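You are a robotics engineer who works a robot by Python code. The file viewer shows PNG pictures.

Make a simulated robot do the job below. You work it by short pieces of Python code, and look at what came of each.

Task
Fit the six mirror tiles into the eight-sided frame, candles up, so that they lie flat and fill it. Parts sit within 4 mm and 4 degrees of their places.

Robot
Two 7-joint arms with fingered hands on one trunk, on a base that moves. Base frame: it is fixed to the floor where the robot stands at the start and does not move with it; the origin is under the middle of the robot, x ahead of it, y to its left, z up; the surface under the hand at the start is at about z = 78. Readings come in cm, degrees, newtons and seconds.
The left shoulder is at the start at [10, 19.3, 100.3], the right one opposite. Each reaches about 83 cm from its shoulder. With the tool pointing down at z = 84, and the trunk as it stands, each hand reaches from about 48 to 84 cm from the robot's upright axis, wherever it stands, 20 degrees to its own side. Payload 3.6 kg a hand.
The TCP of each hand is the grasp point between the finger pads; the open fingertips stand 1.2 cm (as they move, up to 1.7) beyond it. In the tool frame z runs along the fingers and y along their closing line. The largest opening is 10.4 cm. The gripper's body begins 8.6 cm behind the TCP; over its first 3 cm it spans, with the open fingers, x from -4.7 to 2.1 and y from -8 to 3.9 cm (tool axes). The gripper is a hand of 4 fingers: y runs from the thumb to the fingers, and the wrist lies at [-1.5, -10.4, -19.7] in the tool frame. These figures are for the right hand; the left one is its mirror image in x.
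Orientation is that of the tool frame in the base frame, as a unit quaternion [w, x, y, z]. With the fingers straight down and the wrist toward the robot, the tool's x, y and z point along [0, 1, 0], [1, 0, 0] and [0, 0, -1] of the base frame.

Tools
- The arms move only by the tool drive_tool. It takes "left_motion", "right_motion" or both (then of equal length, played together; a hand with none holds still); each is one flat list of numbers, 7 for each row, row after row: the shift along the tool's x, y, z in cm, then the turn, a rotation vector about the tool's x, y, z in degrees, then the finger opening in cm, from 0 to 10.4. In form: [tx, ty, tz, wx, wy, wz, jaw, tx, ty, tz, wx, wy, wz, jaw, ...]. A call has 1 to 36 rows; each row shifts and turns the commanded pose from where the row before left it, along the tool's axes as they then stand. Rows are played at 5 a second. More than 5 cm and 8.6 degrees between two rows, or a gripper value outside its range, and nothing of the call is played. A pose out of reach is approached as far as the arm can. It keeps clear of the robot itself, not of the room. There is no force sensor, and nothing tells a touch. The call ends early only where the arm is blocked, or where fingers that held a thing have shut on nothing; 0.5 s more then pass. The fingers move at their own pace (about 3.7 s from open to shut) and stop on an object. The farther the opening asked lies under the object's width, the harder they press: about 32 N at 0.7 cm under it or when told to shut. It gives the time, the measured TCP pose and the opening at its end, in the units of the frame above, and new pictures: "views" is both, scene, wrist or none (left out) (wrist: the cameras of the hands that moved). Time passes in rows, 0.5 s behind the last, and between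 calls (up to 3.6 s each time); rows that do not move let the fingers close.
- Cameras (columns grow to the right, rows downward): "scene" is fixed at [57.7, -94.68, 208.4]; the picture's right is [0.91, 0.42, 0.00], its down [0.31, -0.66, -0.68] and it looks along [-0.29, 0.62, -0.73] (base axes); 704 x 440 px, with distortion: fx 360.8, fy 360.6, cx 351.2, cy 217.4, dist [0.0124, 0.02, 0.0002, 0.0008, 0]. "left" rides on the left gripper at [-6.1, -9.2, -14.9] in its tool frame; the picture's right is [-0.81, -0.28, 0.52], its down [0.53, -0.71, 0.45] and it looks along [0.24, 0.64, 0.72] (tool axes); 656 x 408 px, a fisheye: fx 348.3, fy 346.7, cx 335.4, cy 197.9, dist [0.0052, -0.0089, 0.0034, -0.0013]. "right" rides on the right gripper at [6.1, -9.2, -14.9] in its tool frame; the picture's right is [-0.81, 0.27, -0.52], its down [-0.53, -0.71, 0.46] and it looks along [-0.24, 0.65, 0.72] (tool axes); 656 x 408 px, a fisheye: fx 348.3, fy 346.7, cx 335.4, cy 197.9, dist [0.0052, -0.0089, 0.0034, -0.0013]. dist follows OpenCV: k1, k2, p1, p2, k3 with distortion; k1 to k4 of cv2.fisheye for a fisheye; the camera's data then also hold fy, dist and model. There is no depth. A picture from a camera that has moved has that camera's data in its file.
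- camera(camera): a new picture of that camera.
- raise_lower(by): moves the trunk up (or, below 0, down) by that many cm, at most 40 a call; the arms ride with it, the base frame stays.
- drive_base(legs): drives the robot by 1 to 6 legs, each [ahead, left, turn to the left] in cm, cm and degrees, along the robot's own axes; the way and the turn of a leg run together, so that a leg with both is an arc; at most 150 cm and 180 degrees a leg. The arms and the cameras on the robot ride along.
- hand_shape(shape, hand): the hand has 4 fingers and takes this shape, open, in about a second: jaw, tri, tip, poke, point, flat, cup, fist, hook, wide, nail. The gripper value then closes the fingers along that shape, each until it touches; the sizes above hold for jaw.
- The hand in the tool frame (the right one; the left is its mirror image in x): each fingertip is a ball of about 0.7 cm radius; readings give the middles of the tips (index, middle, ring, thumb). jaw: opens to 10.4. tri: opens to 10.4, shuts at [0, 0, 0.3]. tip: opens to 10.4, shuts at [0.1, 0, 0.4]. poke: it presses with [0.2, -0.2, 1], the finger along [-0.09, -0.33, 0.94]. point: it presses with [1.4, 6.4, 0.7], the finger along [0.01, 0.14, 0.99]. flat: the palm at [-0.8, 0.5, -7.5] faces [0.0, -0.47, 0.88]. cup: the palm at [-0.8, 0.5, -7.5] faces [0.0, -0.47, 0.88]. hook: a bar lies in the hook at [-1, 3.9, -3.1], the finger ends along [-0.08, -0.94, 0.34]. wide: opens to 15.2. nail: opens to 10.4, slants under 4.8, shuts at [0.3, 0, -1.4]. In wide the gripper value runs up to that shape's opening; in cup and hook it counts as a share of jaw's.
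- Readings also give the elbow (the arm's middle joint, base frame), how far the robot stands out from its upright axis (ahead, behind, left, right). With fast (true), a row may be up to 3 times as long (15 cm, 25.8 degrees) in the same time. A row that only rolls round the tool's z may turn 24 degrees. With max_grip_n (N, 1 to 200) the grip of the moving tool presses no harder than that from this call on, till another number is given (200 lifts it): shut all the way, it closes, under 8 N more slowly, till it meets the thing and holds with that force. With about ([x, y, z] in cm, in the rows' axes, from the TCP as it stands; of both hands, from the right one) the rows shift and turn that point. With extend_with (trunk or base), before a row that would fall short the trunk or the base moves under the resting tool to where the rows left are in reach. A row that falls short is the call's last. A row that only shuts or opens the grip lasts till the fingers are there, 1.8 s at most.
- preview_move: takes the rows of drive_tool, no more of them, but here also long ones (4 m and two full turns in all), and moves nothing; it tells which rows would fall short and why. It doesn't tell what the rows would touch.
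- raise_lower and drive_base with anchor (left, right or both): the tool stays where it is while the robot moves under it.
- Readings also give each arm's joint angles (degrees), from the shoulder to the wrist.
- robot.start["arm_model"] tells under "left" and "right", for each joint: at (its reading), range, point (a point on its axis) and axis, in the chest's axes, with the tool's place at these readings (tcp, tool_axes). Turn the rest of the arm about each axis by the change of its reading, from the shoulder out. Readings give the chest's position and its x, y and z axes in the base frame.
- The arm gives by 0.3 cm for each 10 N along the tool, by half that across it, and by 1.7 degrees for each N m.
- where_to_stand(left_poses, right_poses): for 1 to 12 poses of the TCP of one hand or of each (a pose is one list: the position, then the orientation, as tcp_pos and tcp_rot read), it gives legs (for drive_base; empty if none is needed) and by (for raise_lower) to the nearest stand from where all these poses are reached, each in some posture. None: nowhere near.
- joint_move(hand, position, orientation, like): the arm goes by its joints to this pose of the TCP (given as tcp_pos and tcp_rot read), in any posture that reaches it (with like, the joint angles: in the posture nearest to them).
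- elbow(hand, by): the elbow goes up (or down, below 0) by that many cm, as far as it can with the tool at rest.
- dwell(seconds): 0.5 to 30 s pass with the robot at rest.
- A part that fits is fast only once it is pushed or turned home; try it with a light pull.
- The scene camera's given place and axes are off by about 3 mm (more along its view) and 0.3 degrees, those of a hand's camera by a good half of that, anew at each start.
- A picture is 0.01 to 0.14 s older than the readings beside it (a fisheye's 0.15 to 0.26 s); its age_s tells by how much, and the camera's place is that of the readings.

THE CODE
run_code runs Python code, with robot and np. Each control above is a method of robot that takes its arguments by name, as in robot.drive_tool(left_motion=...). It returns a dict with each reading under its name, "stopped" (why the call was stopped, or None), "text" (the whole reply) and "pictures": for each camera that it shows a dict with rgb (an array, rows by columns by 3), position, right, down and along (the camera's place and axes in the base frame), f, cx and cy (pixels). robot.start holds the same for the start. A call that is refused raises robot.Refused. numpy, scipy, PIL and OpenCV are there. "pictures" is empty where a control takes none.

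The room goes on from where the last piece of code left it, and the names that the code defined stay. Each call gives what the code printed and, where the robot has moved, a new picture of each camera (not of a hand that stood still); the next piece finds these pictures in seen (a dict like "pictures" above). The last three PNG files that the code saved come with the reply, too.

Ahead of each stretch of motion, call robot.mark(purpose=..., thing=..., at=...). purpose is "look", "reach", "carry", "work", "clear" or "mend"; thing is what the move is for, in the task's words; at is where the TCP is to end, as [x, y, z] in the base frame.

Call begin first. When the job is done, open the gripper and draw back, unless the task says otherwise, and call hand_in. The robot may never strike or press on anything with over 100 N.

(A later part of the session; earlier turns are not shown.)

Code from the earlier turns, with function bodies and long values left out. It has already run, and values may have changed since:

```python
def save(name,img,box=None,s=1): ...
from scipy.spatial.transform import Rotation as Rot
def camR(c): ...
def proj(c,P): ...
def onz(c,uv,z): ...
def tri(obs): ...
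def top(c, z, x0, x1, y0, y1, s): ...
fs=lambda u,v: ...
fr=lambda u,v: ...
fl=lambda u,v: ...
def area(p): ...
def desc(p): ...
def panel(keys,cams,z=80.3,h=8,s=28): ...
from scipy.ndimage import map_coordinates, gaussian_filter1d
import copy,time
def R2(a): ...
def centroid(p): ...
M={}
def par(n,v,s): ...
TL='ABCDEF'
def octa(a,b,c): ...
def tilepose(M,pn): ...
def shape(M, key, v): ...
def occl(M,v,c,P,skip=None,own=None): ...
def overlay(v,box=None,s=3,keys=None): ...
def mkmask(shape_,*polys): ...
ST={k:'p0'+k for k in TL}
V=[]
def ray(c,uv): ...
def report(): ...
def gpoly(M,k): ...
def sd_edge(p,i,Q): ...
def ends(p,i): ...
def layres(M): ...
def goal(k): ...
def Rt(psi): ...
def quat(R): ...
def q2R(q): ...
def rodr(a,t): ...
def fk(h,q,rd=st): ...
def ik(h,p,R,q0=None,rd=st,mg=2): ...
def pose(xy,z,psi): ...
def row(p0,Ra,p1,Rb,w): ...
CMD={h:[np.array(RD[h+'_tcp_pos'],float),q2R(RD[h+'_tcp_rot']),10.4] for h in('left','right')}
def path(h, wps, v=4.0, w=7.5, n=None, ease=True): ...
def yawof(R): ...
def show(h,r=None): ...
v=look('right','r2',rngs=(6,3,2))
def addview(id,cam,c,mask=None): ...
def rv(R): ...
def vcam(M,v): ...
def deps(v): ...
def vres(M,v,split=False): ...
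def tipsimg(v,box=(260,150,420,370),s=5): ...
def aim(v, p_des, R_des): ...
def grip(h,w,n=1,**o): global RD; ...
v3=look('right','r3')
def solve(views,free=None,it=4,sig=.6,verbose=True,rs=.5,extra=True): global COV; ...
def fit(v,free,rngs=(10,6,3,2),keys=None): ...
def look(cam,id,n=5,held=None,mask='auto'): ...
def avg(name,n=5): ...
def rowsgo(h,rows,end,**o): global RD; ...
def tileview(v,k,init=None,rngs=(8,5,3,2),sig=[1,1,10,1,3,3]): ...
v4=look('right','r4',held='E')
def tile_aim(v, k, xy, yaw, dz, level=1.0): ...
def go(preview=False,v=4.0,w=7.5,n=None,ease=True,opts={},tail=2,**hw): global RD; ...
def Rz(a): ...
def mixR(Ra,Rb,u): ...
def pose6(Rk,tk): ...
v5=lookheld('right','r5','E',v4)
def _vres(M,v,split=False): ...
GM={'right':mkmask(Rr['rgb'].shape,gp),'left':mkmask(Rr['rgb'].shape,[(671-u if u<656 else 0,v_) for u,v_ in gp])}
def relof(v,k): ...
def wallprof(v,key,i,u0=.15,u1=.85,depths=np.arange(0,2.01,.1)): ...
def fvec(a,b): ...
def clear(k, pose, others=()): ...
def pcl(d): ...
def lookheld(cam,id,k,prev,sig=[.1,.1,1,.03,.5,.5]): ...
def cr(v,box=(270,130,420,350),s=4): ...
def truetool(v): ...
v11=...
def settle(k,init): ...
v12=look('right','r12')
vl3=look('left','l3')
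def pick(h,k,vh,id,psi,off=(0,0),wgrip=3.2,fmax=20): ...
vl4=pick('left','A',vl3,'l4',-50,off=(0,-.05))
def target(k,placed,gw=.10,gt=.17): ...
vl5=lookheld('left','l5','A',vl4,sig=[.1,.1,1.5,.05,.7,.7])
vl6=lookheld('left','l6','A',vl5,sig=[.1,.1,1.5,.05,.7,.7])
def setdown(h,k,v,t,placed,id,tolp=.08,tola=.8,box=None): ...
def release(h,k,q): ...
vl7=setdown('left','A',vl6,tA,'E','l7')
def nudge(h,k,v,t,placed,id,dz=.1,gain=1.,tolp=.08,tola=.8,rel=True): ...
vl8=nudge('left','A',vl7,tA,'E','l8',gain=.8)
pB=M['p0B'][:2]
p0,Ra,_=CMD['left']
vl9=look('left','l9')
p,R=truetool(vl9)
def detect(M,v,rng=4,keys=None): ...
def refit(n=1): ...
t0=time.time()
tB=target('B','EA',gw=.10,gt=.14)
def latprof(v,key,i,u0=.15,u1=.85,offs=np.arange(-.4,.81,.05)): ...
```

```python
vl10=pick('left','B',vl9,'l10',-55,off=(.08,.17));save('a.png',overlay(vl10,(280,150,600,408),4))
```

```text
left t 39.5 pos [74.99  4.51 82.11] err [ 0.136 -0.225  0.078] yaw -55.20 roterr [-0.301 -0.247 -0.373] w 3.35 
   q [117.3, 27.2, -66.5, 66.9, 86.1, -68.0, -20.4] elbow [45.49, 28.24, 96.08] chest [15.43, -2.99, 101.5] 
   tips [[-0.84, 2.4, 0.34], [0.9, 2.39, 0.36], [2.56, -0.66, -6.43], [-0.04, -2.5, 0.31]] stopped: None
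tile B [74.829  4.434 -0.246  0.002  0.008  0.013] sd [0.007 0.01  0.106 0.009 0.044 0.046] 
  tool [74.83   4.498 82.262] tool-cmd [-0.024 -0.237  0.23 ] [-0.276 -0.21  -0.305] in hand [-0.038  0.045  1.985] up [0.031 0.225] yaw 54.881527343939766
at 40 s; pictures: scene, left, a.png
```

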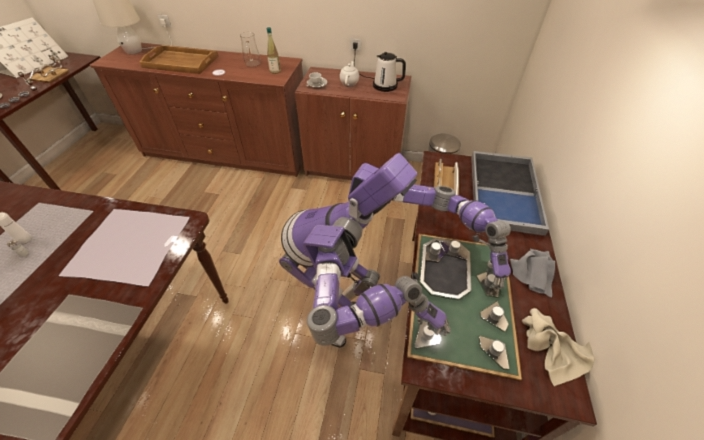

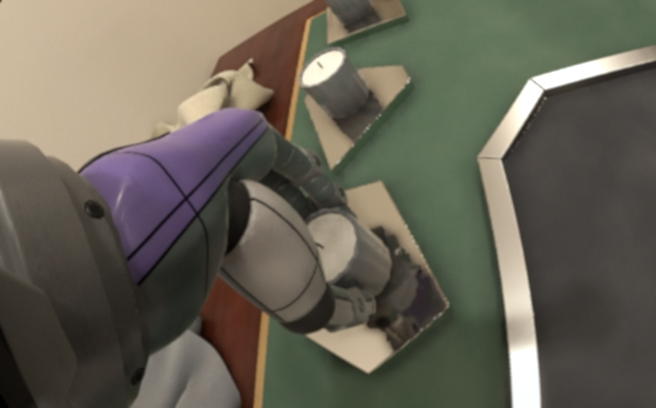

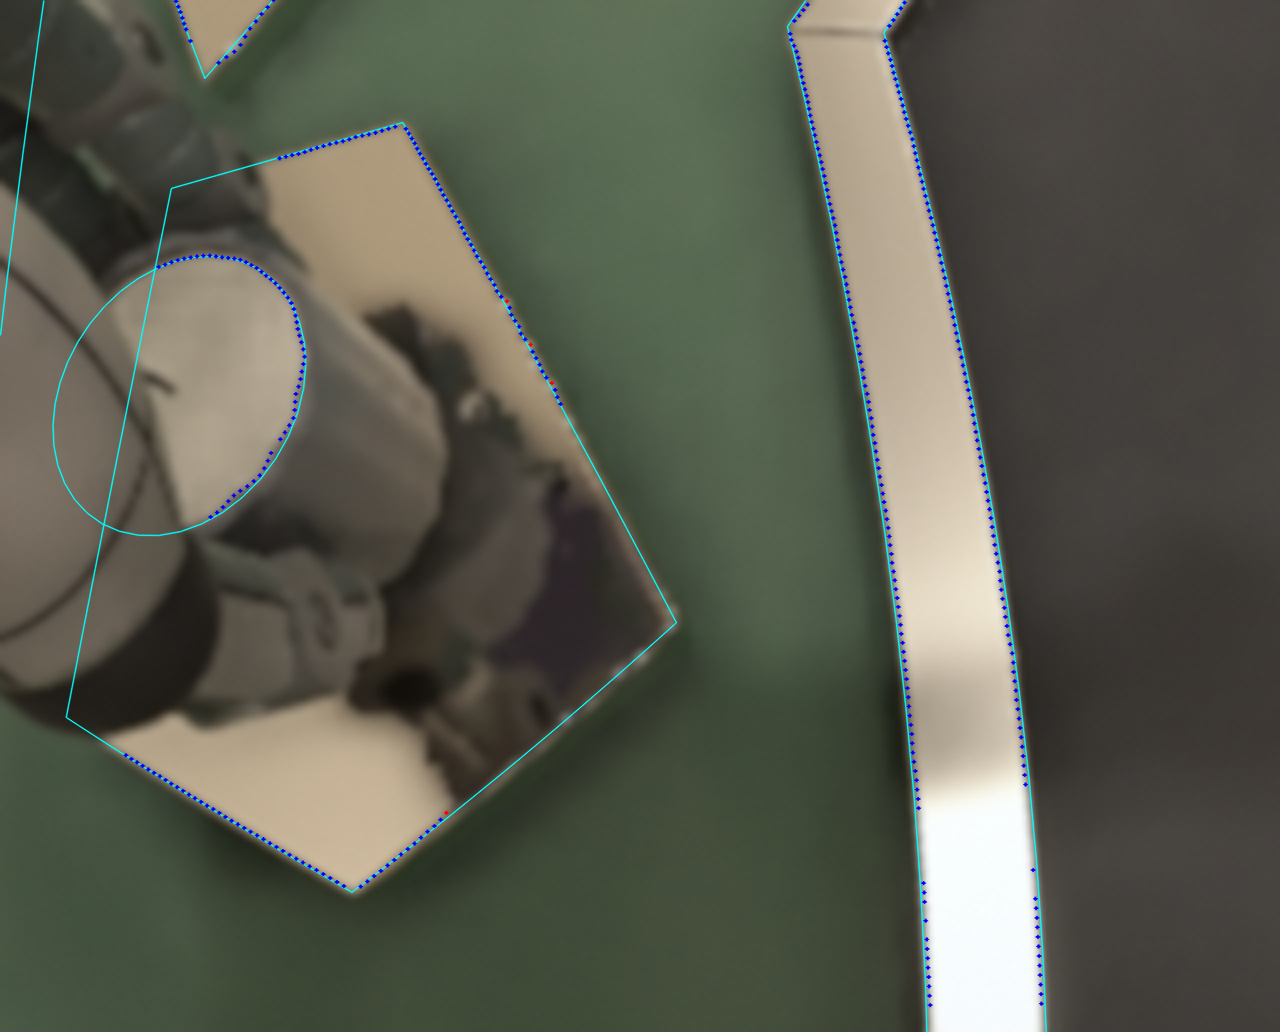

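```python
def sweep(h,k,v,wps,vv=3.2):
    rows,_=path(h,wps,v=.7,w=2);p,R,_=CMD[h];p=p.copy();rel=relof(v,k);off=truetool(v)[0]-p;worst={}
    S_=M['s'+k].reshape(-1,2);Q=np.vstack([np.linspace(S_[i],S_[(i+1)%len(S_)],12)*s for i in range(len(S_)) for s in(1,.6,.3)])
    for r in rows:
        p=p+R@r[:3];R=R@Rot.from_rotvec(np.radians(r[3:6])).as_matrix();P=Q@(R@rel[0])[:,:2].T+p+off+R@rel[1]-[0,0,1.05]
        for j in TL:
            if j==k: continue
            _,t=tilepose(M,ST[j]);d=np.maximum(np.linalg.norm(P[:,:2]-t[:2],axis=1)-2.15,P[:,2]-(t[2]+4.6)).min();worst[j]=round(min(worst.get(j,99),d),1)
    print('clearance to candles',worst);return min(worst.values())
pc,Rc=tile_aim(vl10,'B',tB[:2]+fvec(-.05,-.25),tB[2],2.1,level=0)
p0,Ra,w_=CMD['left'];d=np.r_[(pc-p0)[:2],0]
wps=[(p0+[0,0,2.8],mixR(Ra,Rc,.03),w_),(p0+d*.5+[0,-1,4.2],mixR(Ra,Rc,.6),w_),(p0+d*.98+[0,-.7,3.3],mixR(Ra,Rc,.98),w_),(pc,Rc,w_)]
if sweep('left','B',vl10,wps)>1.2:
    robot.mark(purpose='carry',thing='mirror tile',at=[float(pc[0]),float(pc[1]),float(pc[2]-1.5)])
    go(left=wps,v=3.2)
    vl11=lookheld('left','l11','B',vl10,sig=[.1,.1,1.5,.05,.7,.7]);pcl(clear('B',M['pl11B'],'EA'));save('a.png',overlay(vl11,(140,100,560,408),3))
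```

```text
clearance to candles {'A': np.float64(2.2), 'C': np.float64(6.7), 'D': np.float64(20.6), 'E': np.float64(1.7), 'F': np.float64(26.6)}
left t 43.4 pos [58.56  7.42 84.24] err [ 0.007 -0.203  0.11 ] yaw 35.84 roterr [-0.155 -0.017 -0.141] w 3.49 
   q [133.3, 33.7, -89.1, 119.5, 63.3, -109.3, 115.7] elbow [44.3, 31.28, 103.03] chest [15.44, -2.98, 101.53] 
   tips [[-0.84, 2.4, 0.34], [0.9, 2.39, 0.36], [2.49, -0.46, -6.67], [-0.04, -2.5, 0.31]] stopped: None
tile B [58.612  7.255 90.642  2.012 -1.931 -0.318] sd [0.009 0.016 0.2   0.021 0.18  0.133] 
  tool [58.563  7.409 84.264] tool-cmd [ 0.009 -0.215  0.133] [-0.092 -0.016 -0.101] in hand [-0.152 -0.044  1.977] up [1.698 0.706] yaw 54.75762714611447
  v [-0.012 -0.001 -0.069 -0.01  -0.144 -0.013]
w7 0.18 0.23  A 0.28 0.33  E 0.58 0.51
at 43 s; pictures: scene, left, a.png
```

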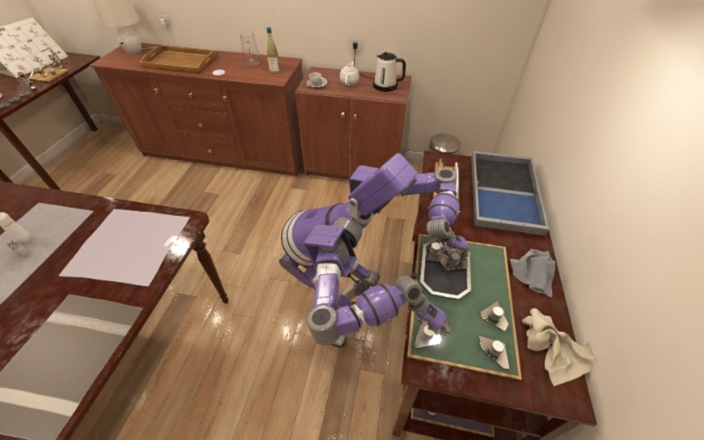

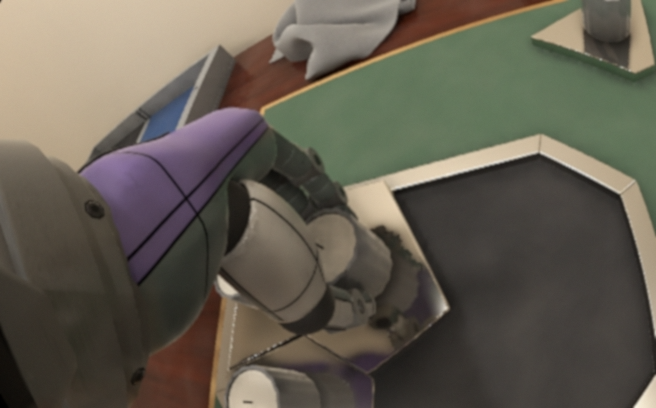

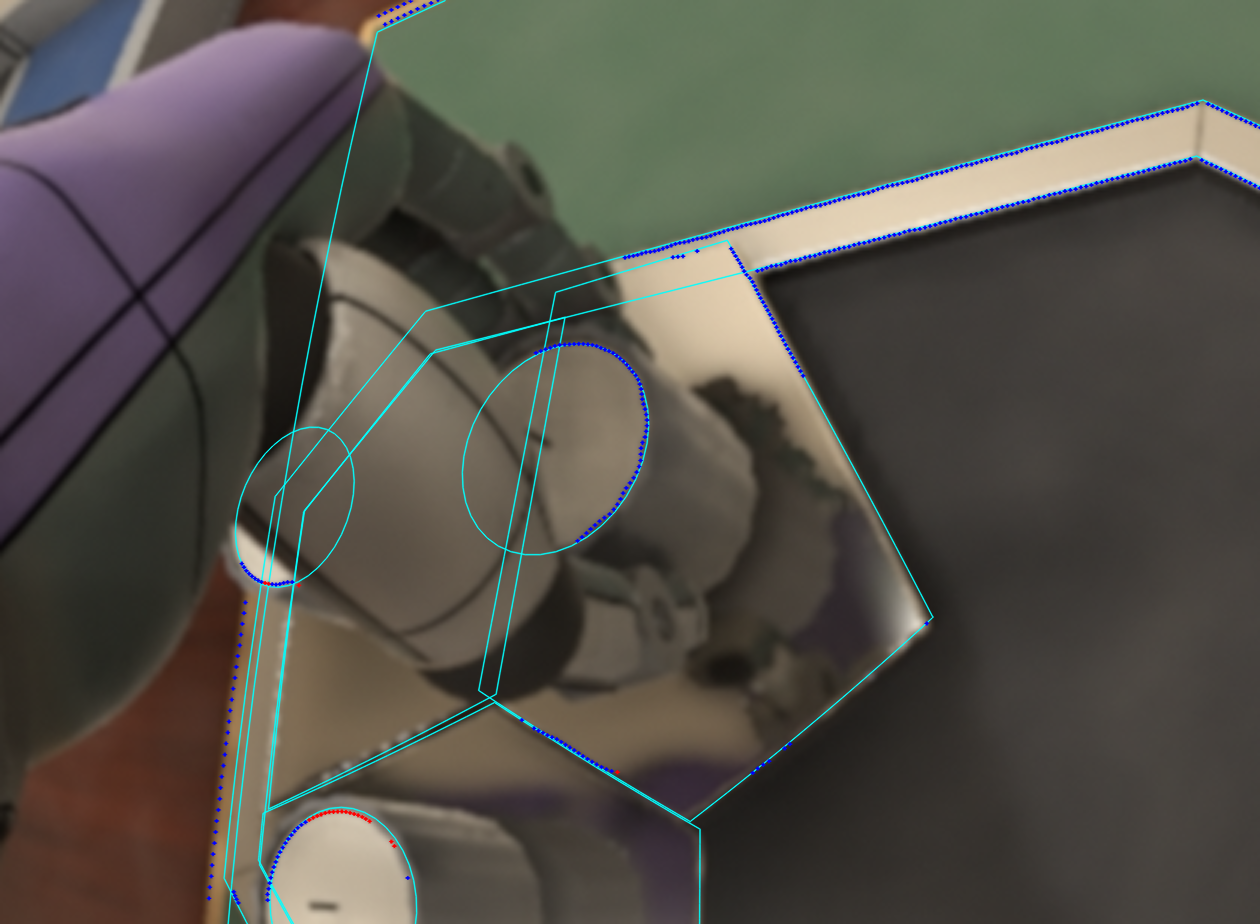

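```python
def bright(v,g=.6,m=300): return dict(v,c=dict(v['c'],rgb=np.clip((v['c']['rgb']/255)**g*m,0,255)))
def cmp(vs,box,s=5):
    ims=[cr(x,box,s) for x in vs]
    for im in ims: im[::100,::3]=[0,255,255];im[::3,::100]=[0,255,255]
    return np.hstack(ims)
save('a.png',cmp((vl10,vl11),(295,170,460,385)))
rel=relof(vl10,'B');p,R=truetool(vl11);rig=np.array(pose6(R@rel[0],p+R@rel[1]));print(rig);pcl(clear('B',rig,'EA'))
y=dict(vl11,st=dict(vl11['st']));par('ptmp',M['p1A'],[.3,.3,.01,1e-3,1e-3,1e-3]);y['st']['A']='ptmp';fit(y,['ptmp'],(3,2));print(M['ptmp'],M['p1A'])
save('b.png',overlay(dict(bright(y),obs=None),(200,270,400,408),7))
```

```text
[58.618  7.399 90.766  2.004 -0.298  0.27 ]
w7 0.13 0.20  A 0.25 0.30  E 0.42 0.38
[49.7   10.289 -0.077  0.623 -0.003  0.003] [49.794 10.272 -0.077  0.623 -0.003  0.003]
at 43 s; pictures: a.png, b.png
```

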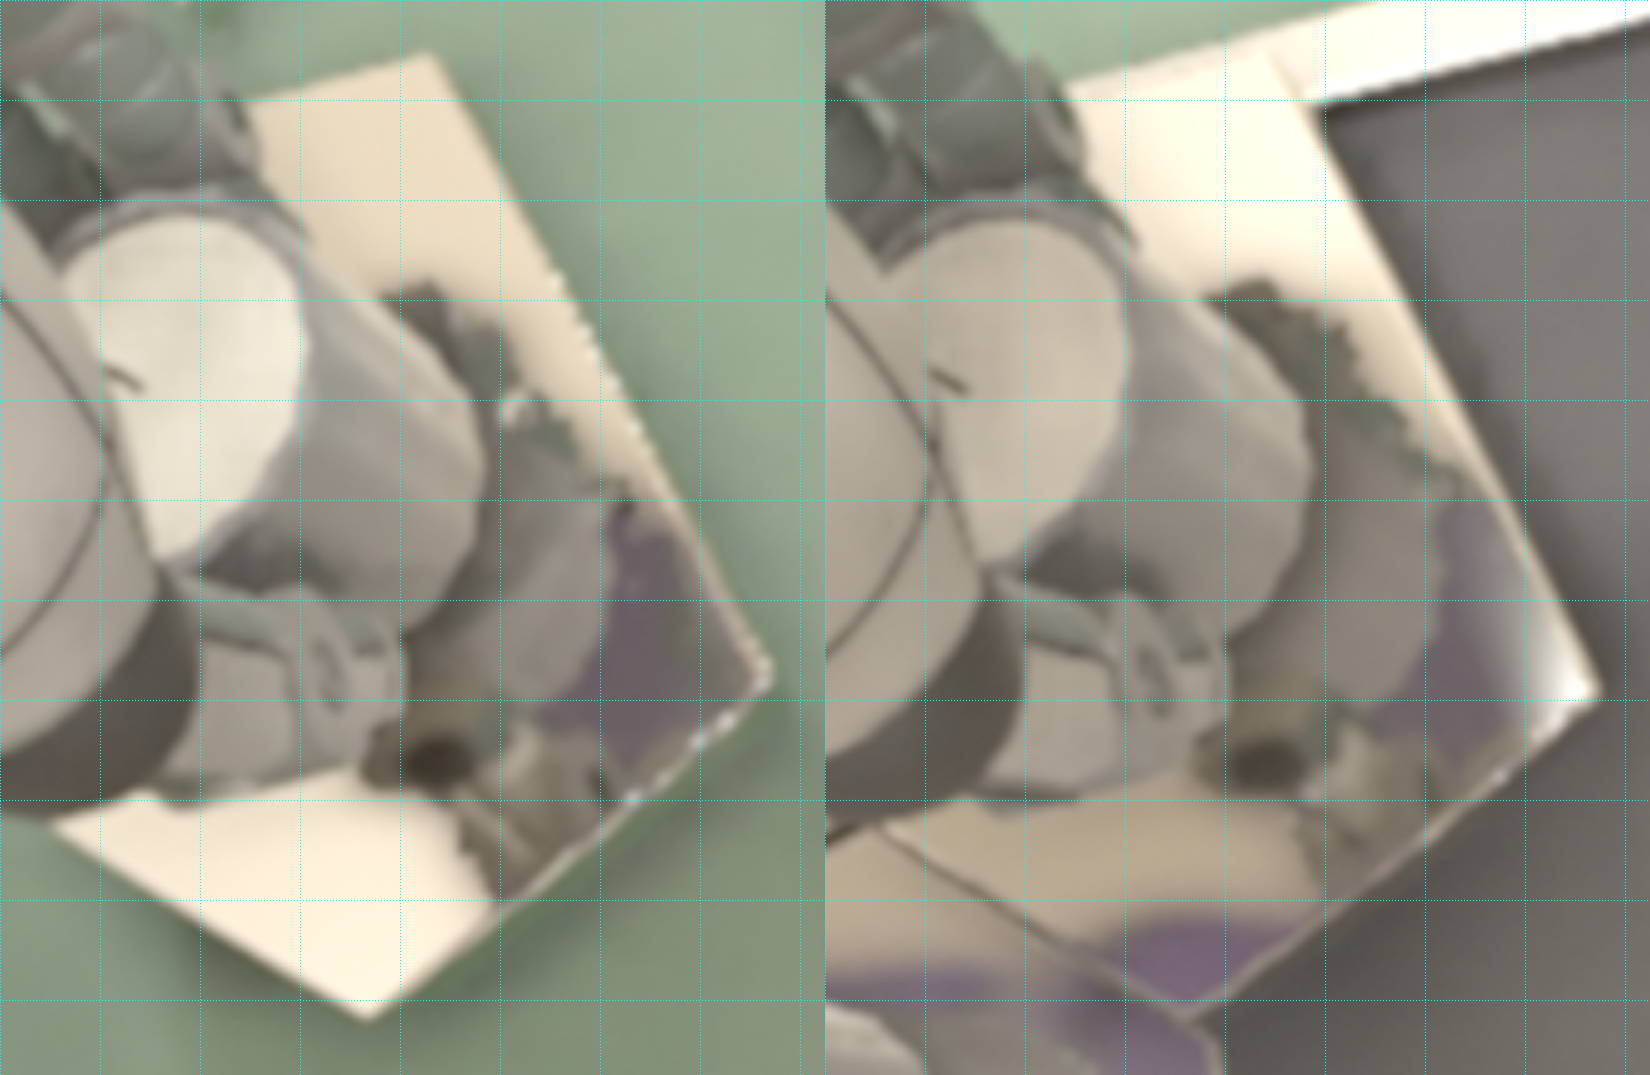

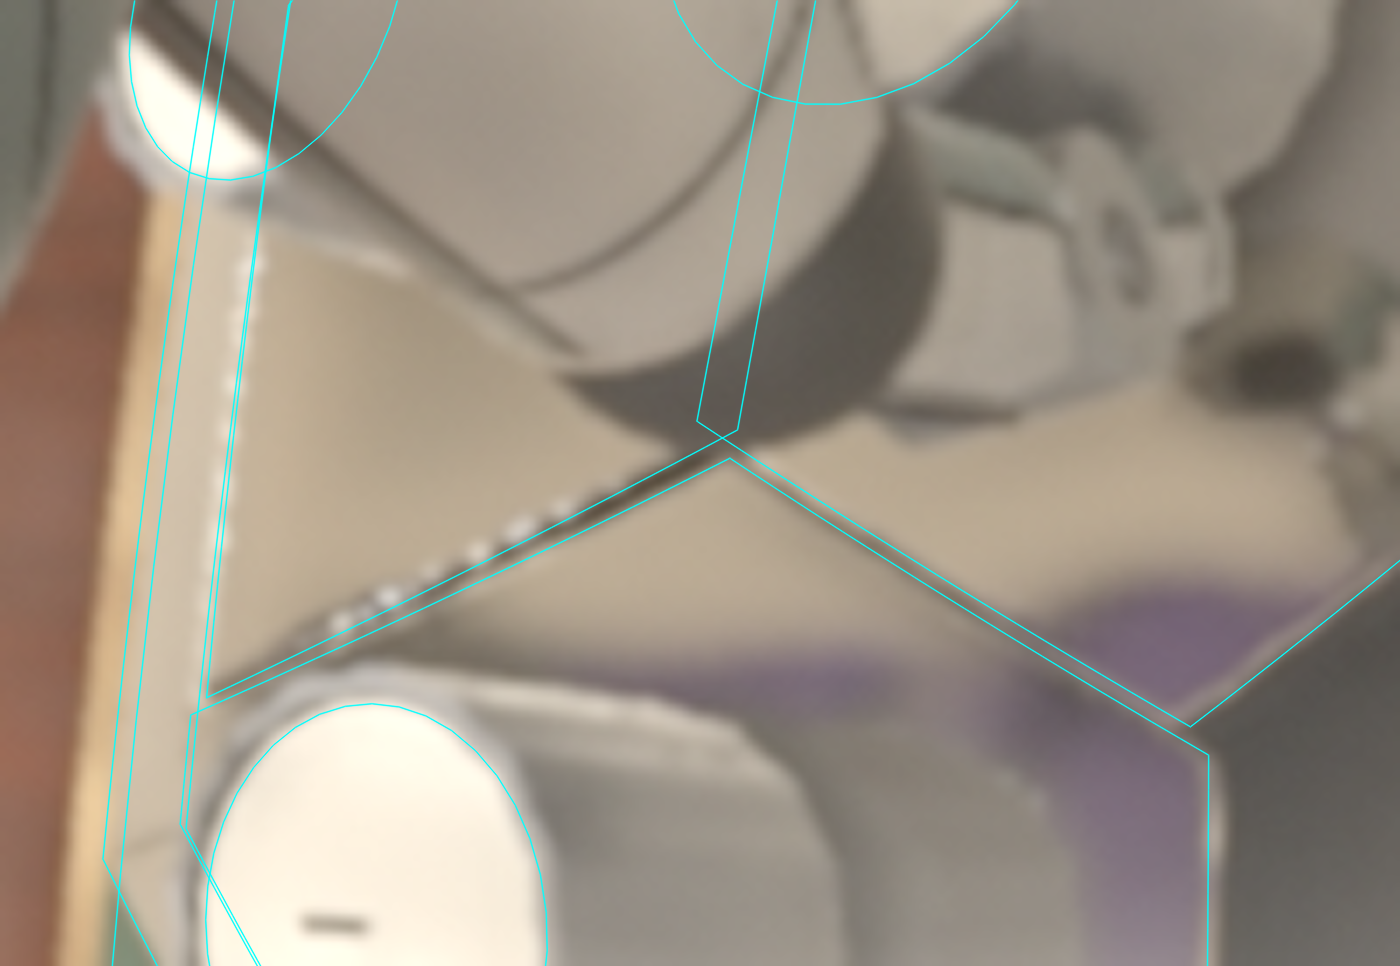

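```python
from scipy.special import erf
_detect=detect
def ridges(M,v,k,rng):
    c=vcam(M,v);lin=(v['c']['rgb'].astype(np.float32).mean(2)/255)**2.2;H,W=lin.shape
    R,t,p=shape(M,'t'+k,v);dist=np.linalg.norm(t-c['position'])
    if dist>32: return None
    step=dist/350*2;Q=[];N=[];I=[]
    for i in range(len(p)):
        e=p[(i+1)%len(p)]-p[i];L=np.linalg.norm(e);e=e/L;mg=min(dist/350*3,L*.45)
        for s in np.linspace(mg,L-mg,max(1,int((L-2*mg)/step)+1)): Q.append(p[i]+e*s);N.append([e[1],-e[0]]);I.append(i)
    Q,N,I=map(np.array,(Q,N,I));P=Q@R[:,:2].T+t;N3=N@R[:,:2].T;T3=np.cross(R[:,2],N3)
    uv=proj(c,P);tt=proj(c,P+.01*T3)-uv;tt/=np.linalg.norm(tt,axis=1,keepdims=True)
    nn=np.c_[tt[:,1],-tt[:,0]];sc=((proj(c,P+.01*N3)-uv)*nn).sum(1)/.01;nn*=np.sign(sc)[:,None];sc=abs(sc)
    face=((c['position']-P)*N3).sum(1)/np.linalg.norm(c['position']-P,axis=1)
    ok=(uv[:,0]>6)&(uv[:,0]<W-7)&(uv[:,1]>6)&(uv[:,1]<H-7)&~occl(M,dict(v,near=.3),c,P,own=k)
    if v.get('mask') is not None: ok&=v['mask'][np.clip(uv[:,1],0,H-1).astype(int),np.clip(uv[:,0],0,W-1).astype(int)]==0
    ss=np.arange(-rng-4,rng+4.01,.25);res=[];sg=1.25 if v['cam']=='left' else 1.0
    for j in np.where(ok)[0]:
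        pts=uv[j]+ss[:,None]*nn[j]
        pr=np.mean([map_coordinates(lin,[pts[:,1]+o*tt[j,1],pts[:,0]+o*tt[j,0]],order=1,mode='nearest') for o in(-1,0,1)],0)
        m=np.argmax(np.where(abs(ss)<=rng,gaussian_filter1d(pr,1.5),-1))
        if abs(ss[m])>=rng: continue
        a,b=pr[m-13],pr[m+13]
        if pr[m]-max(a,b)<max(.9*abs(a-b),.012,.25*max(a,b)): continue
        best=None;x=ss[m-14:m+15];yy=pr[m-14:m+15]
        for s0 in ss[m]+np.arange(-.8,.81,.1):
            A_=np.c_[np.ones(len(x)),erf((x-s0)/sg/1.414),np.exp(-.5*((x-s0)/sg)**2)];e=np.linalg.lstsq(A_,yy,rcond=None)[1][0]
            if best is None or e<best[0]: best=(e,s0)
        res.append([*(uv[j]+best[1]*nn[j]),I[j],sc[j],face[j]])
    if res: res=np.array(res);return dict(uv=res[:,:2],i=res[:,2].astype(int),sc=res[:,3],face=res[:,4],sg=0)
def detect(M,v,rng=4,keys=None):
    _detect(M,v,rng,keys)
    if v['cam']=='scene': return
    for k in v['st']:
        if keys is None or 't'+k in keys:
            o=ridges(M,v,k,min(rng+.5,4))
            if o: v['obs']['t'+k+'r']=o
# ridge offset against view angle, from views with well-known tile poses
D_=[]
for x,ks in [(v,'CE'),(v3,'CE'),(v4,'CE'),(v12,'F'),(vl3,'AB'),(vl4,'AB'),(vl9,'BC'),(vl10,'B')]:
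    for k in ks:
        o=ridges(M,x,k,3)
        if o:
            r=vres(M,dict(x,obs={'t'+k+'r':o}))/o['sc']
            for i in set(o['i']):
                m=o['i']==i
                if m.sum()>5: print(x['id'],k,i,m.sum(),'face %.2f off %.3f'%(o['face'][m].mean(),np.median(r[m])))
```

```text
r2 E 0 28 face 0.23 off -0.033
r3 E 0 36 face 0.28 off -0.023
r3 E 3 8 face -0.49 off -0.045
r3 E 4 14 face -0.13 off -0.043
r4 E 0 34 face 0.30 off -0.027
r12 F 0 13 face 0.07 off -0.046
r12 F 1 38 face 0.23 off -0.024
l3 A 1 8 face 0.27 off 0.017
l3 A 2 22 face 0.25 off 0.008
l4 A 1 8 face 0.36 off 0.004
l4 A 2 18 face 0.32 off -0.014
l9 B 1 20 face 0.24 off 0.027
l9 B 2 34 face 0.10 off -0.016
l10 B 1 30 face 0.30 off 0.042
l10 B 2 23 face 0.11 off -0.057
at 43 s; pictures: none, as the robot has not moved
```

```python
_vres2=vres
def vres(M,v,split=False):
    out=_vres2(M,v,True)
    for key in out:
        if key[0]=='t' and key[-1]=='r': out[key]=out[key]+.02*v['obs'][key]['sc']
    if split: return out
    return np.concatenate(list(out.values())) if out else np.zeros(0)
par('p1E0',M['p1E'],[.5,.5,3,.3,.02,.02])
for x in V:
    if x['st'].get('E')=='p1E' and x['id'] in('r11','r12','l2','l3','l4','l5'): x['st']['E']='p1E0'
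vl8['st']['A']='pl8A';par('pl8A',M['p1A'],[.5,.5,3,.1,.2,.2])
par('p1E',M['p1E'],[.1,.1,.7,.01,.02,.02]);par('p1A',[*M['ptmp'][:3],M['p1E'][3],0,0],[.2,.2,1.5,.015,.02,.02]);del M['ptmp']
par('pl11B',rig+[0,0,-1,0,0,0],[.1,.1,1.5,.02,.25,.25])
fit(vl11,['pl11B','p1A','p1E','v_l11'],(3,3,2));refit();print(M['p1E0'],M['pl11B']);pcl(clear('B',M['pl11B'],'EA'))
tB=target('B','EA',gw=.10,gt=.14)
save('a.png',overlay(bright(vl11),(200,160,480,408),5))
```

```text
gap [0.178 0.258] bev [0.033 0.115 0.091 0.223] fr [56.26   4.808 13.919  8.85  13.534  4.036  1.318 80.718] th [80.269  3.84   1.84 ] [0.124] [0.063]
A [49.709 10.266  0.17   0.604 -0.001 -0.   ] [49.715 10.238 -0.312]
w1 0.14 0.15  w2 0.13 0.15  w3 0.14 0.24  E 0.29 0.25
E [ 57.104  14.868 100.808   0.602  -0.017   0.009] [ 57.063  14.847 100.06 ]
w7 0.08 0.13  w0 0.09 0.15  w1 0.15 0.25  A 0.25 0.29
[ 57.052  14.837 101.223   0.586  -0.032   0.011] [58.604  7.316 89.508  2.003 -0.96  -0.183]
w7 0.21 0.17  A 0.40 0.31  E 0.63 0.44
goal [58.567  7.548 89.978] target [58.545  7.69  90.406]
w7 0.15 0.19  A 0.22 0.21  E 0.17 0.12
at 43 s; pictures: a.png
```

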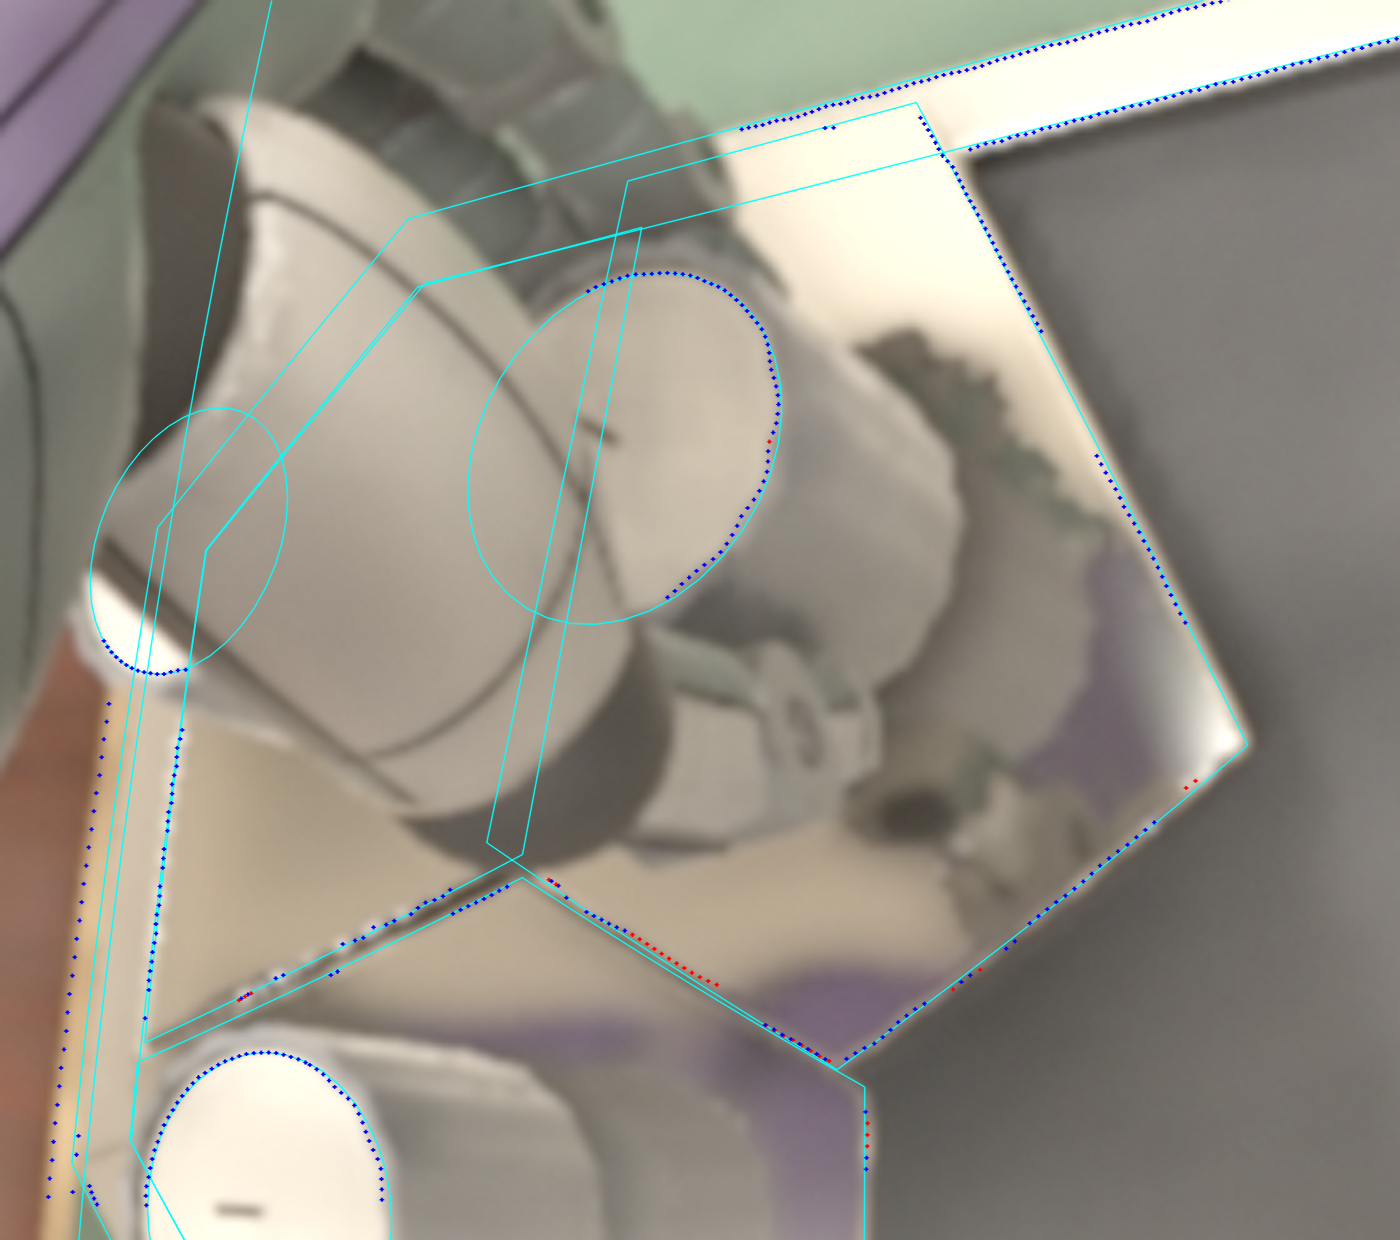

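```python
SG=[.08,.08,1.5,.02,.25,.25]
def enter(h,k,v,t,off,placed,id,level=.3,dz=.88):
    w_=CMD[h][2];xy=t[:2]+off;pcl(clear(k,np.r_[xy,t[2]],placed))
    p1,Rc=tile_aim(v,k,xy,t[2],1.85,level=level);p2,_=tile_aim(v,k,xy,t[2],dz,level=level)
    go(**{h:[(p1,Rc,w_),(p2,Rc,w_)]},v=.45)
    v2=lookheld(h,id,k,v,sig=SG);pcl(clear(k,M['p'+id+k],placed))
    save('a.png',overlay(bright(v2,.8,270),(200,140,520,408) if h=='left' else (90,120,450,408),4));return v2
vl12=enter('left','B',vl11,tB,fvec(-.03,-.1),'EA','l12')
```

```text
w7 0.18 0.22  A 0.24 0.23  E 0.27 0.22
left t 45.1 pos [58.44  7.7  83.1 ] err [-0.05  -0.183  0.092] yaw 36.51 roterr [-0.337 -0.139 -0.373] w 3.42 
   q [138.5, 33.4, -97.0, 119.9, 65.7, -104.0, 119.7] elbow [44.03, 31.28, 105.39] chest [15.41, -2.98, 101.6] 
   tips [[-0.84, 2.4, 0.34], [0.9, 2.39, 0.36], [2.49, -0.46, -6.67], [-0.04, -2.5, 0.31]] stopped: None
tile B [58.41   7.473 90.795  0.924 -0.861 -0.228] sd [0.009 0.009 0.106 0.016 0.125 0.14 ] 
  tool [58.411  7.565 83.146] tool-cmd [-0.079 -0.318  0.138] [-0.28   0.002 -0.265] in hand [-0.076 -0.049  1.953] up [0.905 0.149] yaw 54.1761644988229
  v [ 0.05   0.068 -0.045  0.062 -0.159 -0.073]
w7 0.33 0.39  A 0.12 0.16  E 0.34 0.35
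at 45 s; pictures: scene, left, a.png
```

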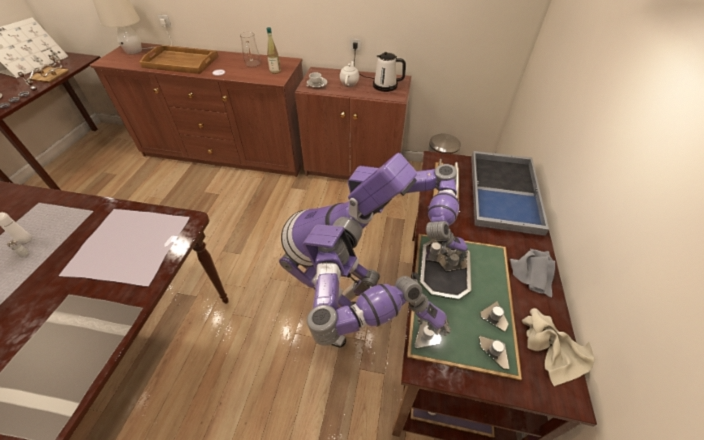

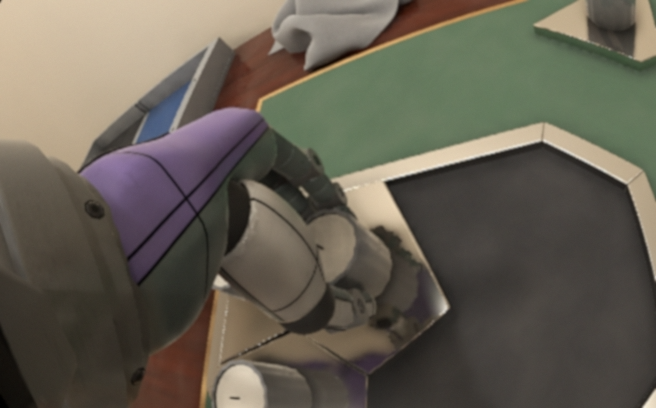

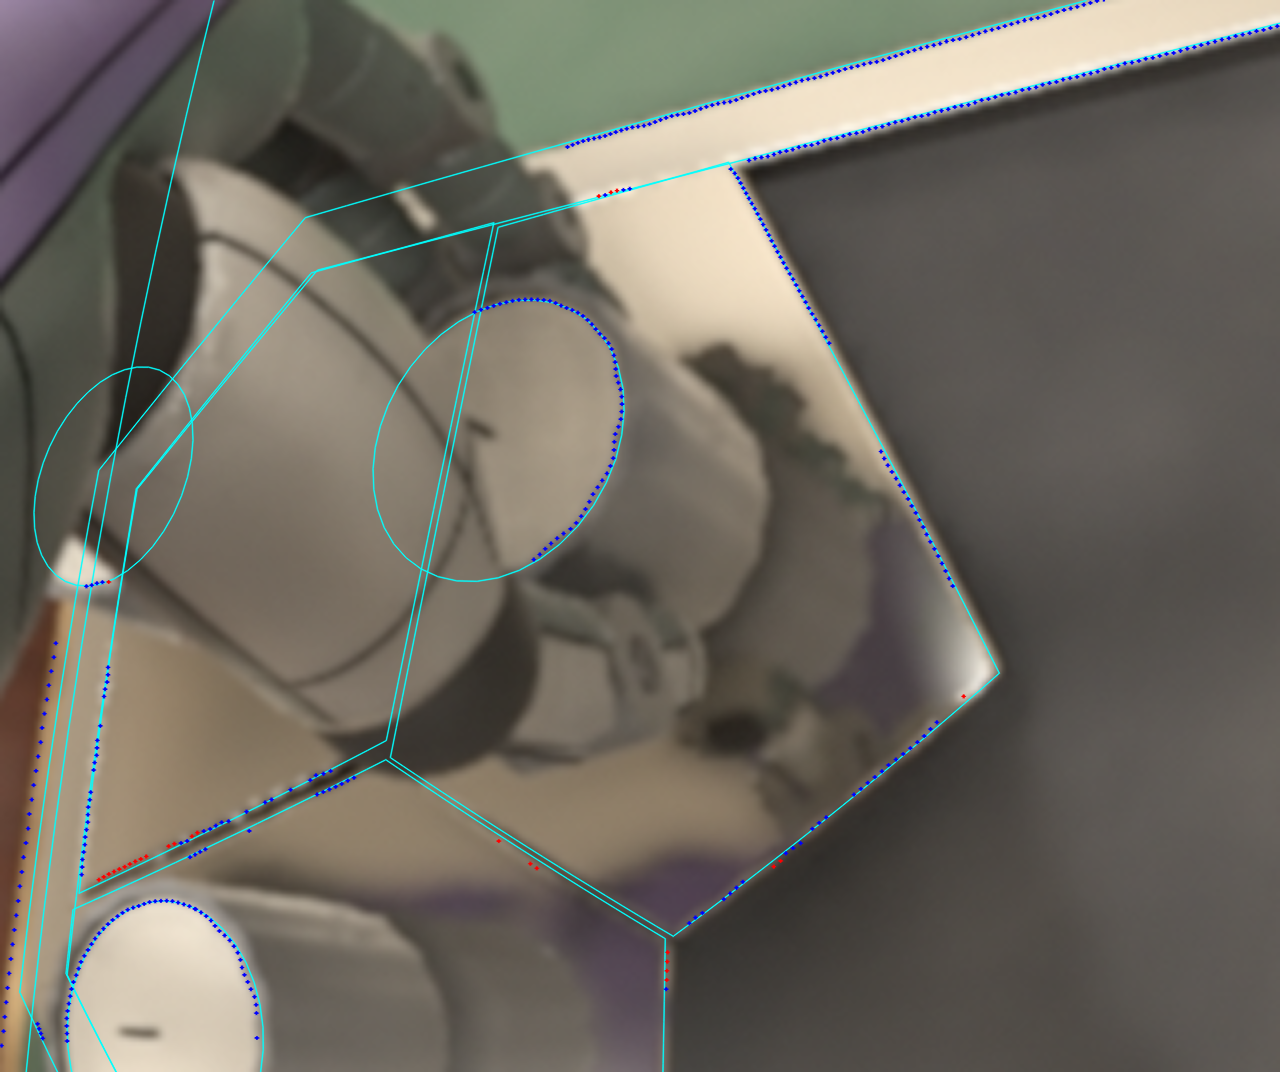

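```python
def setdown(h,k,v,t,placed,id,tolp=.09,tola=.9,gain=1.0):
    w_=CMD[h][2];zf=M['p1E'][3];q=M[v['st'][k]];tt=q[:3]+gain*(t-q[:3])
    p1,Rc=tile_aim(v,k,tt[:2],tt[2],q[3]-.03,level=0);p2,_=tile_aim(v,k,tt[:2],tt[2],zf-.03,level=0)
    p0,Ra,_=CMD[h];pm=p1+(p2-p1)*.15;pn=p1+(p2-p1)*.6
    rowsgo(h,[row(p0,Ra,p1,Rc,w_),row(p1,Rc,pm,Rc,w_),row(pm,Rc,pn,Rc,w_),row(pn,Rc,p2,Rc,w_),[0]*6+[w_]],[p2,Rc,w_])
    v2=lookheld(h,id,k,v,sig=SG);q=M['p'+id+k];pcl(clear(k,q,placed))
    save('a.png',overlay(bright(v2,.8,270),(200,140,520,408) if h=='left' else (90,120,450,408),4))
    if abs(q[2]-t[2])<tola and np.linalg.norm(q[:2]-t[:2])<tolp and q[3]<zf+.12: release(h,k,q)
    else: print('NOT released')
    return v2
def settle(k,init):
    n='p1'+k;par(n,[*init[:3],M['p1E'][3],0,0],[.15,.15,1.5,.015,.02,.02]);ST[k]=n;return n
vl13=setdown('left','B',vl12,tB,'EA','l13')
```

```text
left t 46.6 pos [58.7   7.93 82.78] err [ 0.075 -0.17   0.124] yaw 36.51 roterr [-0.339 -0.132  0.016] w 3.47 
   q [140.2, 33.5, -100.4, 119.7, 66.1, -101.2, 120.4] elbow [43.83, 31.23, 106.38] chest [15.29, -3.06, 101.87] 
   tips [[-0.84, 2.4, 0.34], [0.89, 2.31, 0.4], [2.49, -0.46, -6.67], [0.06, -2.74, 0.28]] stopped: None
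tile B [58.609  7.674 90.83   0.6   -0.457 -0.004] sd [0.007 0.01  0.12  0.016 0.135 0.137] 
  tool [58.6   7.81 82.83] tool-cmd [-0.025 -0.29   0.173] [-0.296 -0.025  0.149] in hand [-0.116 -0.068  1.96 ] up [0.415 0.106] yaw 54.18611834619649
  v [ 0.083  0.053 -0.038 -0.043 -0.109 -0.12 ]
w7 0.08 0.15  A 0.27 0.30  E 0.15 0.17
left t 48.2 pos [58.61  7.97 82.77] err [-0.015 -0.13   0.114] yaw 36.51 roterr [-0.441 -0.08   0.016] w 5.37 
   q [140.2, 33.6, -100.4, 119.9, 66.1, -101.2, 120.4] elbow [43.75, 31.16, 105.96] chest [15.28, -3.04, 101.87] 
   tips [[-0.83, 3.36, 0.42], [0.88, 3.41, 0.37], [2.42, -0.69, -5.65], [-0.02, -3.56, 0.33]] stopped: None
at 48 s; pictures: scene, left, a.png
```

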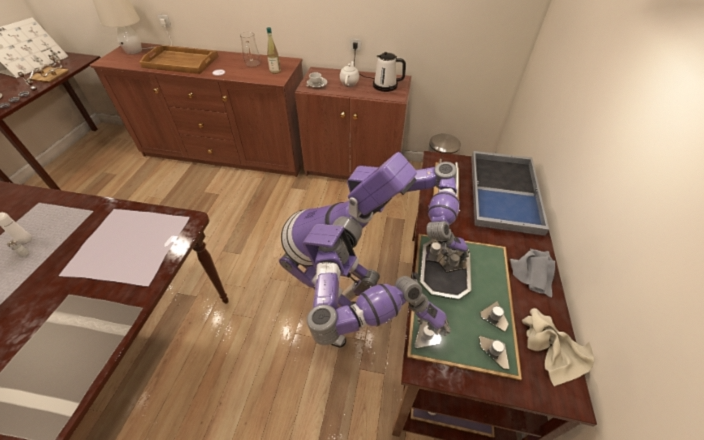

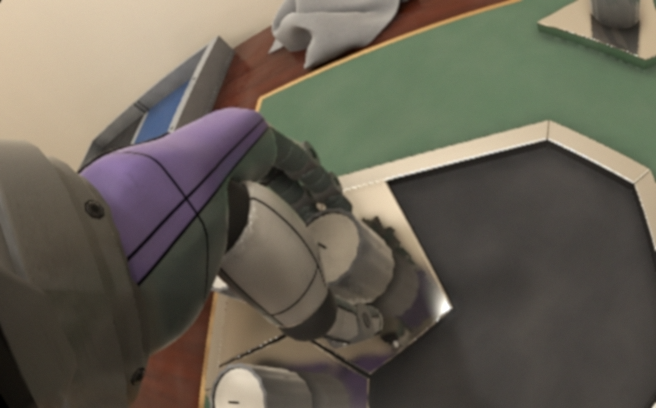

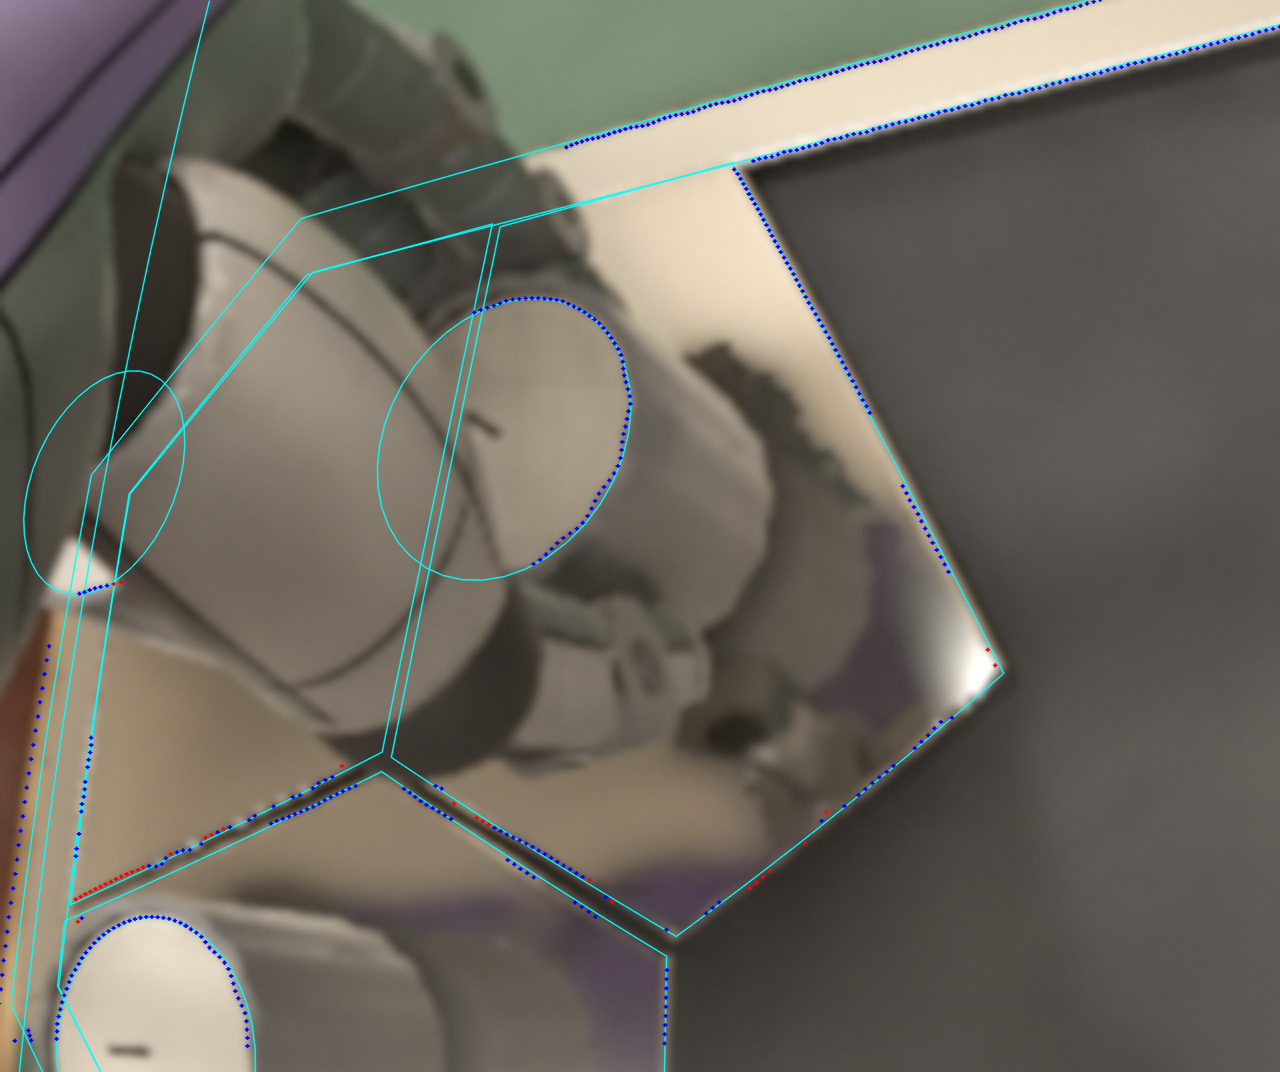

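```python
def drop(*xs):
    for x in xs: V[:]=[y for y in V if y is not x]
vl14=look('left','l14');fit(vl14,['p1B','v_l14'],(3,2));drop(vl12,vl13);print(M['p1B']);pcl(clear('B',M['p1B'],'EA'))
v13=look('right','r13');p,R=truetool(v13);print(p,CMD['right'][0],M['p0F'],rv(R@Rt(0).T))
p0,Ra,_=CMD['left']
rl,el=path('left',[(p0+[0,0,4.5],Ra,5.6),([60,11,92],Rt(22),6.),([67,26,100],Rt(-45),6.)])
Rd=Rt(0);pc,Rc=aim(v13,np.r_[M['p0F'][:2],M['th'][0]+1.95]-Rd@[-.1,0,0],Rd)
rr,_=path('right',[(pc,Rc,5.4)],v=1.3)
rl=np.vstack([rl,[[0]*6+[6.]]*2]);rr=np.vstack([rr,[[0]*6+[3.2]]*(len(rl)-len(rr))])
a=dict(left_motion=[float(x) for x in rl.ravel()],right_motion=[float(x) for x in rr.ravel()])
t=robot.preview_move(**a)['text'];print(len(rl),t)
if 'every row' in t and 'short' not in t:
    robot.mark(purpose='reach',thing='mirror tile',at=[float(x) for x in pc])
    RD=robot.drive_tool(**a,max_grip_n=20);CMD['left']=el;CMD['right']=[pc,Rc,3.2];show('left');show('right')
    v14=look('right','r14',held='F',mask=GM['right']);tileview(v14,'F',rngs=(5,3,2),sig=[.3,.3,3,.01,.05,.05]);save('a.png',overlay(v14,(90,120,450,408),3))
    vl15=look('left','l15',held='F');vl15['st']['F']='pr14F';refit();save('b.png',overlay(vl15,(330,0,656,408),3))
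```

```text
[58.576  7.7   90.597  0.614 -0.003 -0.001]
w7 0.12 0.16  A 0.24 0.25  E 0.15 0.12
[ 58.571 -28.151  87.443] [ 58.33  -28.153  87.2  ] [ 58.274 -28.095   0.      0.      0.      0.   ] [ 0.182 -0.164  0.   ]
16 every row is in reach
left fingertips at the last pose, as now bent (base frame): [[68.8, 22.8, 99.6], [70.0, 24.1, 99.6], [68.3, 28.2, 105.6], [64.4, 28.4, 99.7]]
right fingertips at the last pose, as now bent (base frame): [[61.9, -27.1, 81.7], [62.0, -28.9, 81.7], [57.4, -30.5, 87.7], [54.2, -28.0, 81.8]]
left t 51.6 pos [ 67.04  25.95 100.03] err [ 0.04 -0.05  0.03] yaw -45.18 roterr [-0.186 -0.449 -0.184] w 5.94 
   q [144.7, 56.4, -79.1, 75.3, 108.0, -82.0, -22.3] elbow [35.21, 40.82, 106.95] chest [15.29, -2.94, 101.72] 
   tips [[-0.91, 3.72, 0.44], [0.9, 3.67, 0.4], [2.54, -0.66, -5.55], [0.02, -3.78, 0.28]] stopped: None
right t 51.6 pos [ 58.16 -28.03  82.13] err [ 0.127 -0.034  0.153] yaw -0.16 roterr [ 0.019 -0.002 -0.162] w 3.46 
   q [141.0, 73.0, -102.0, 127.9, -118.4, 68.2, -118.6] elbow [28.41, -51.38, 102.54] chest [15.29, -2.94, 101.72] 
   tips [[0.86, 2.51, 0.4], [-0.97, 2.53, 0.45], [-2.54, -0.42, -6.62], [-0.02, -2.57, 0.29]] stopped: None
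tile F [ 58.184 -28.116  -0.085   0.008  -0.033  -0.002] sd [0.008 0.011 0.081 0.009 0.045 0.046] 
  tool [ 58.283 -27.911  82.16 ] tool-cmd [0.249 0.085 0.184] [ 0.067 -0.167  0.035] in hand [-0.201 -0.099  1.883] up [-0.082  0.001] yaw -0.11891330152136209
gap [0.179 0.261] bev [0.024 0.11  0.096 0.214] fr [56.248  4.822 13.972  8.85  13.535  4.034  1.313 80.744] th [80.286  3.844  1.841] [0.136] [0.065]
A [49.696 10.276  0.156  0.607 -0.004 -0.   ] [49.697 10.256 -0.354]
w1 0.14 0.16  w2 0.14 0.16  w3 0.15 0.24  B 0.26 0.25  E 0.30 0.28
B [58.575  7.724 90.551  0.606 -0.004 -0.002] [58.555  7.577 89.983]
w7 0.11 0.15  A 0.25 0.26  E 0.14 0.14
E [ 57.091  14.889 100.642   0.601  -0.018   0.007] [ 57.041  14.869 100.051]
w7 0.08 0.13  w0 0.10 0.15  w1 0.16 0.24  A 0.28 0.30  B 0.14 0.14
at 52 s; pictures: scene, right, left, a.png, b.png
```

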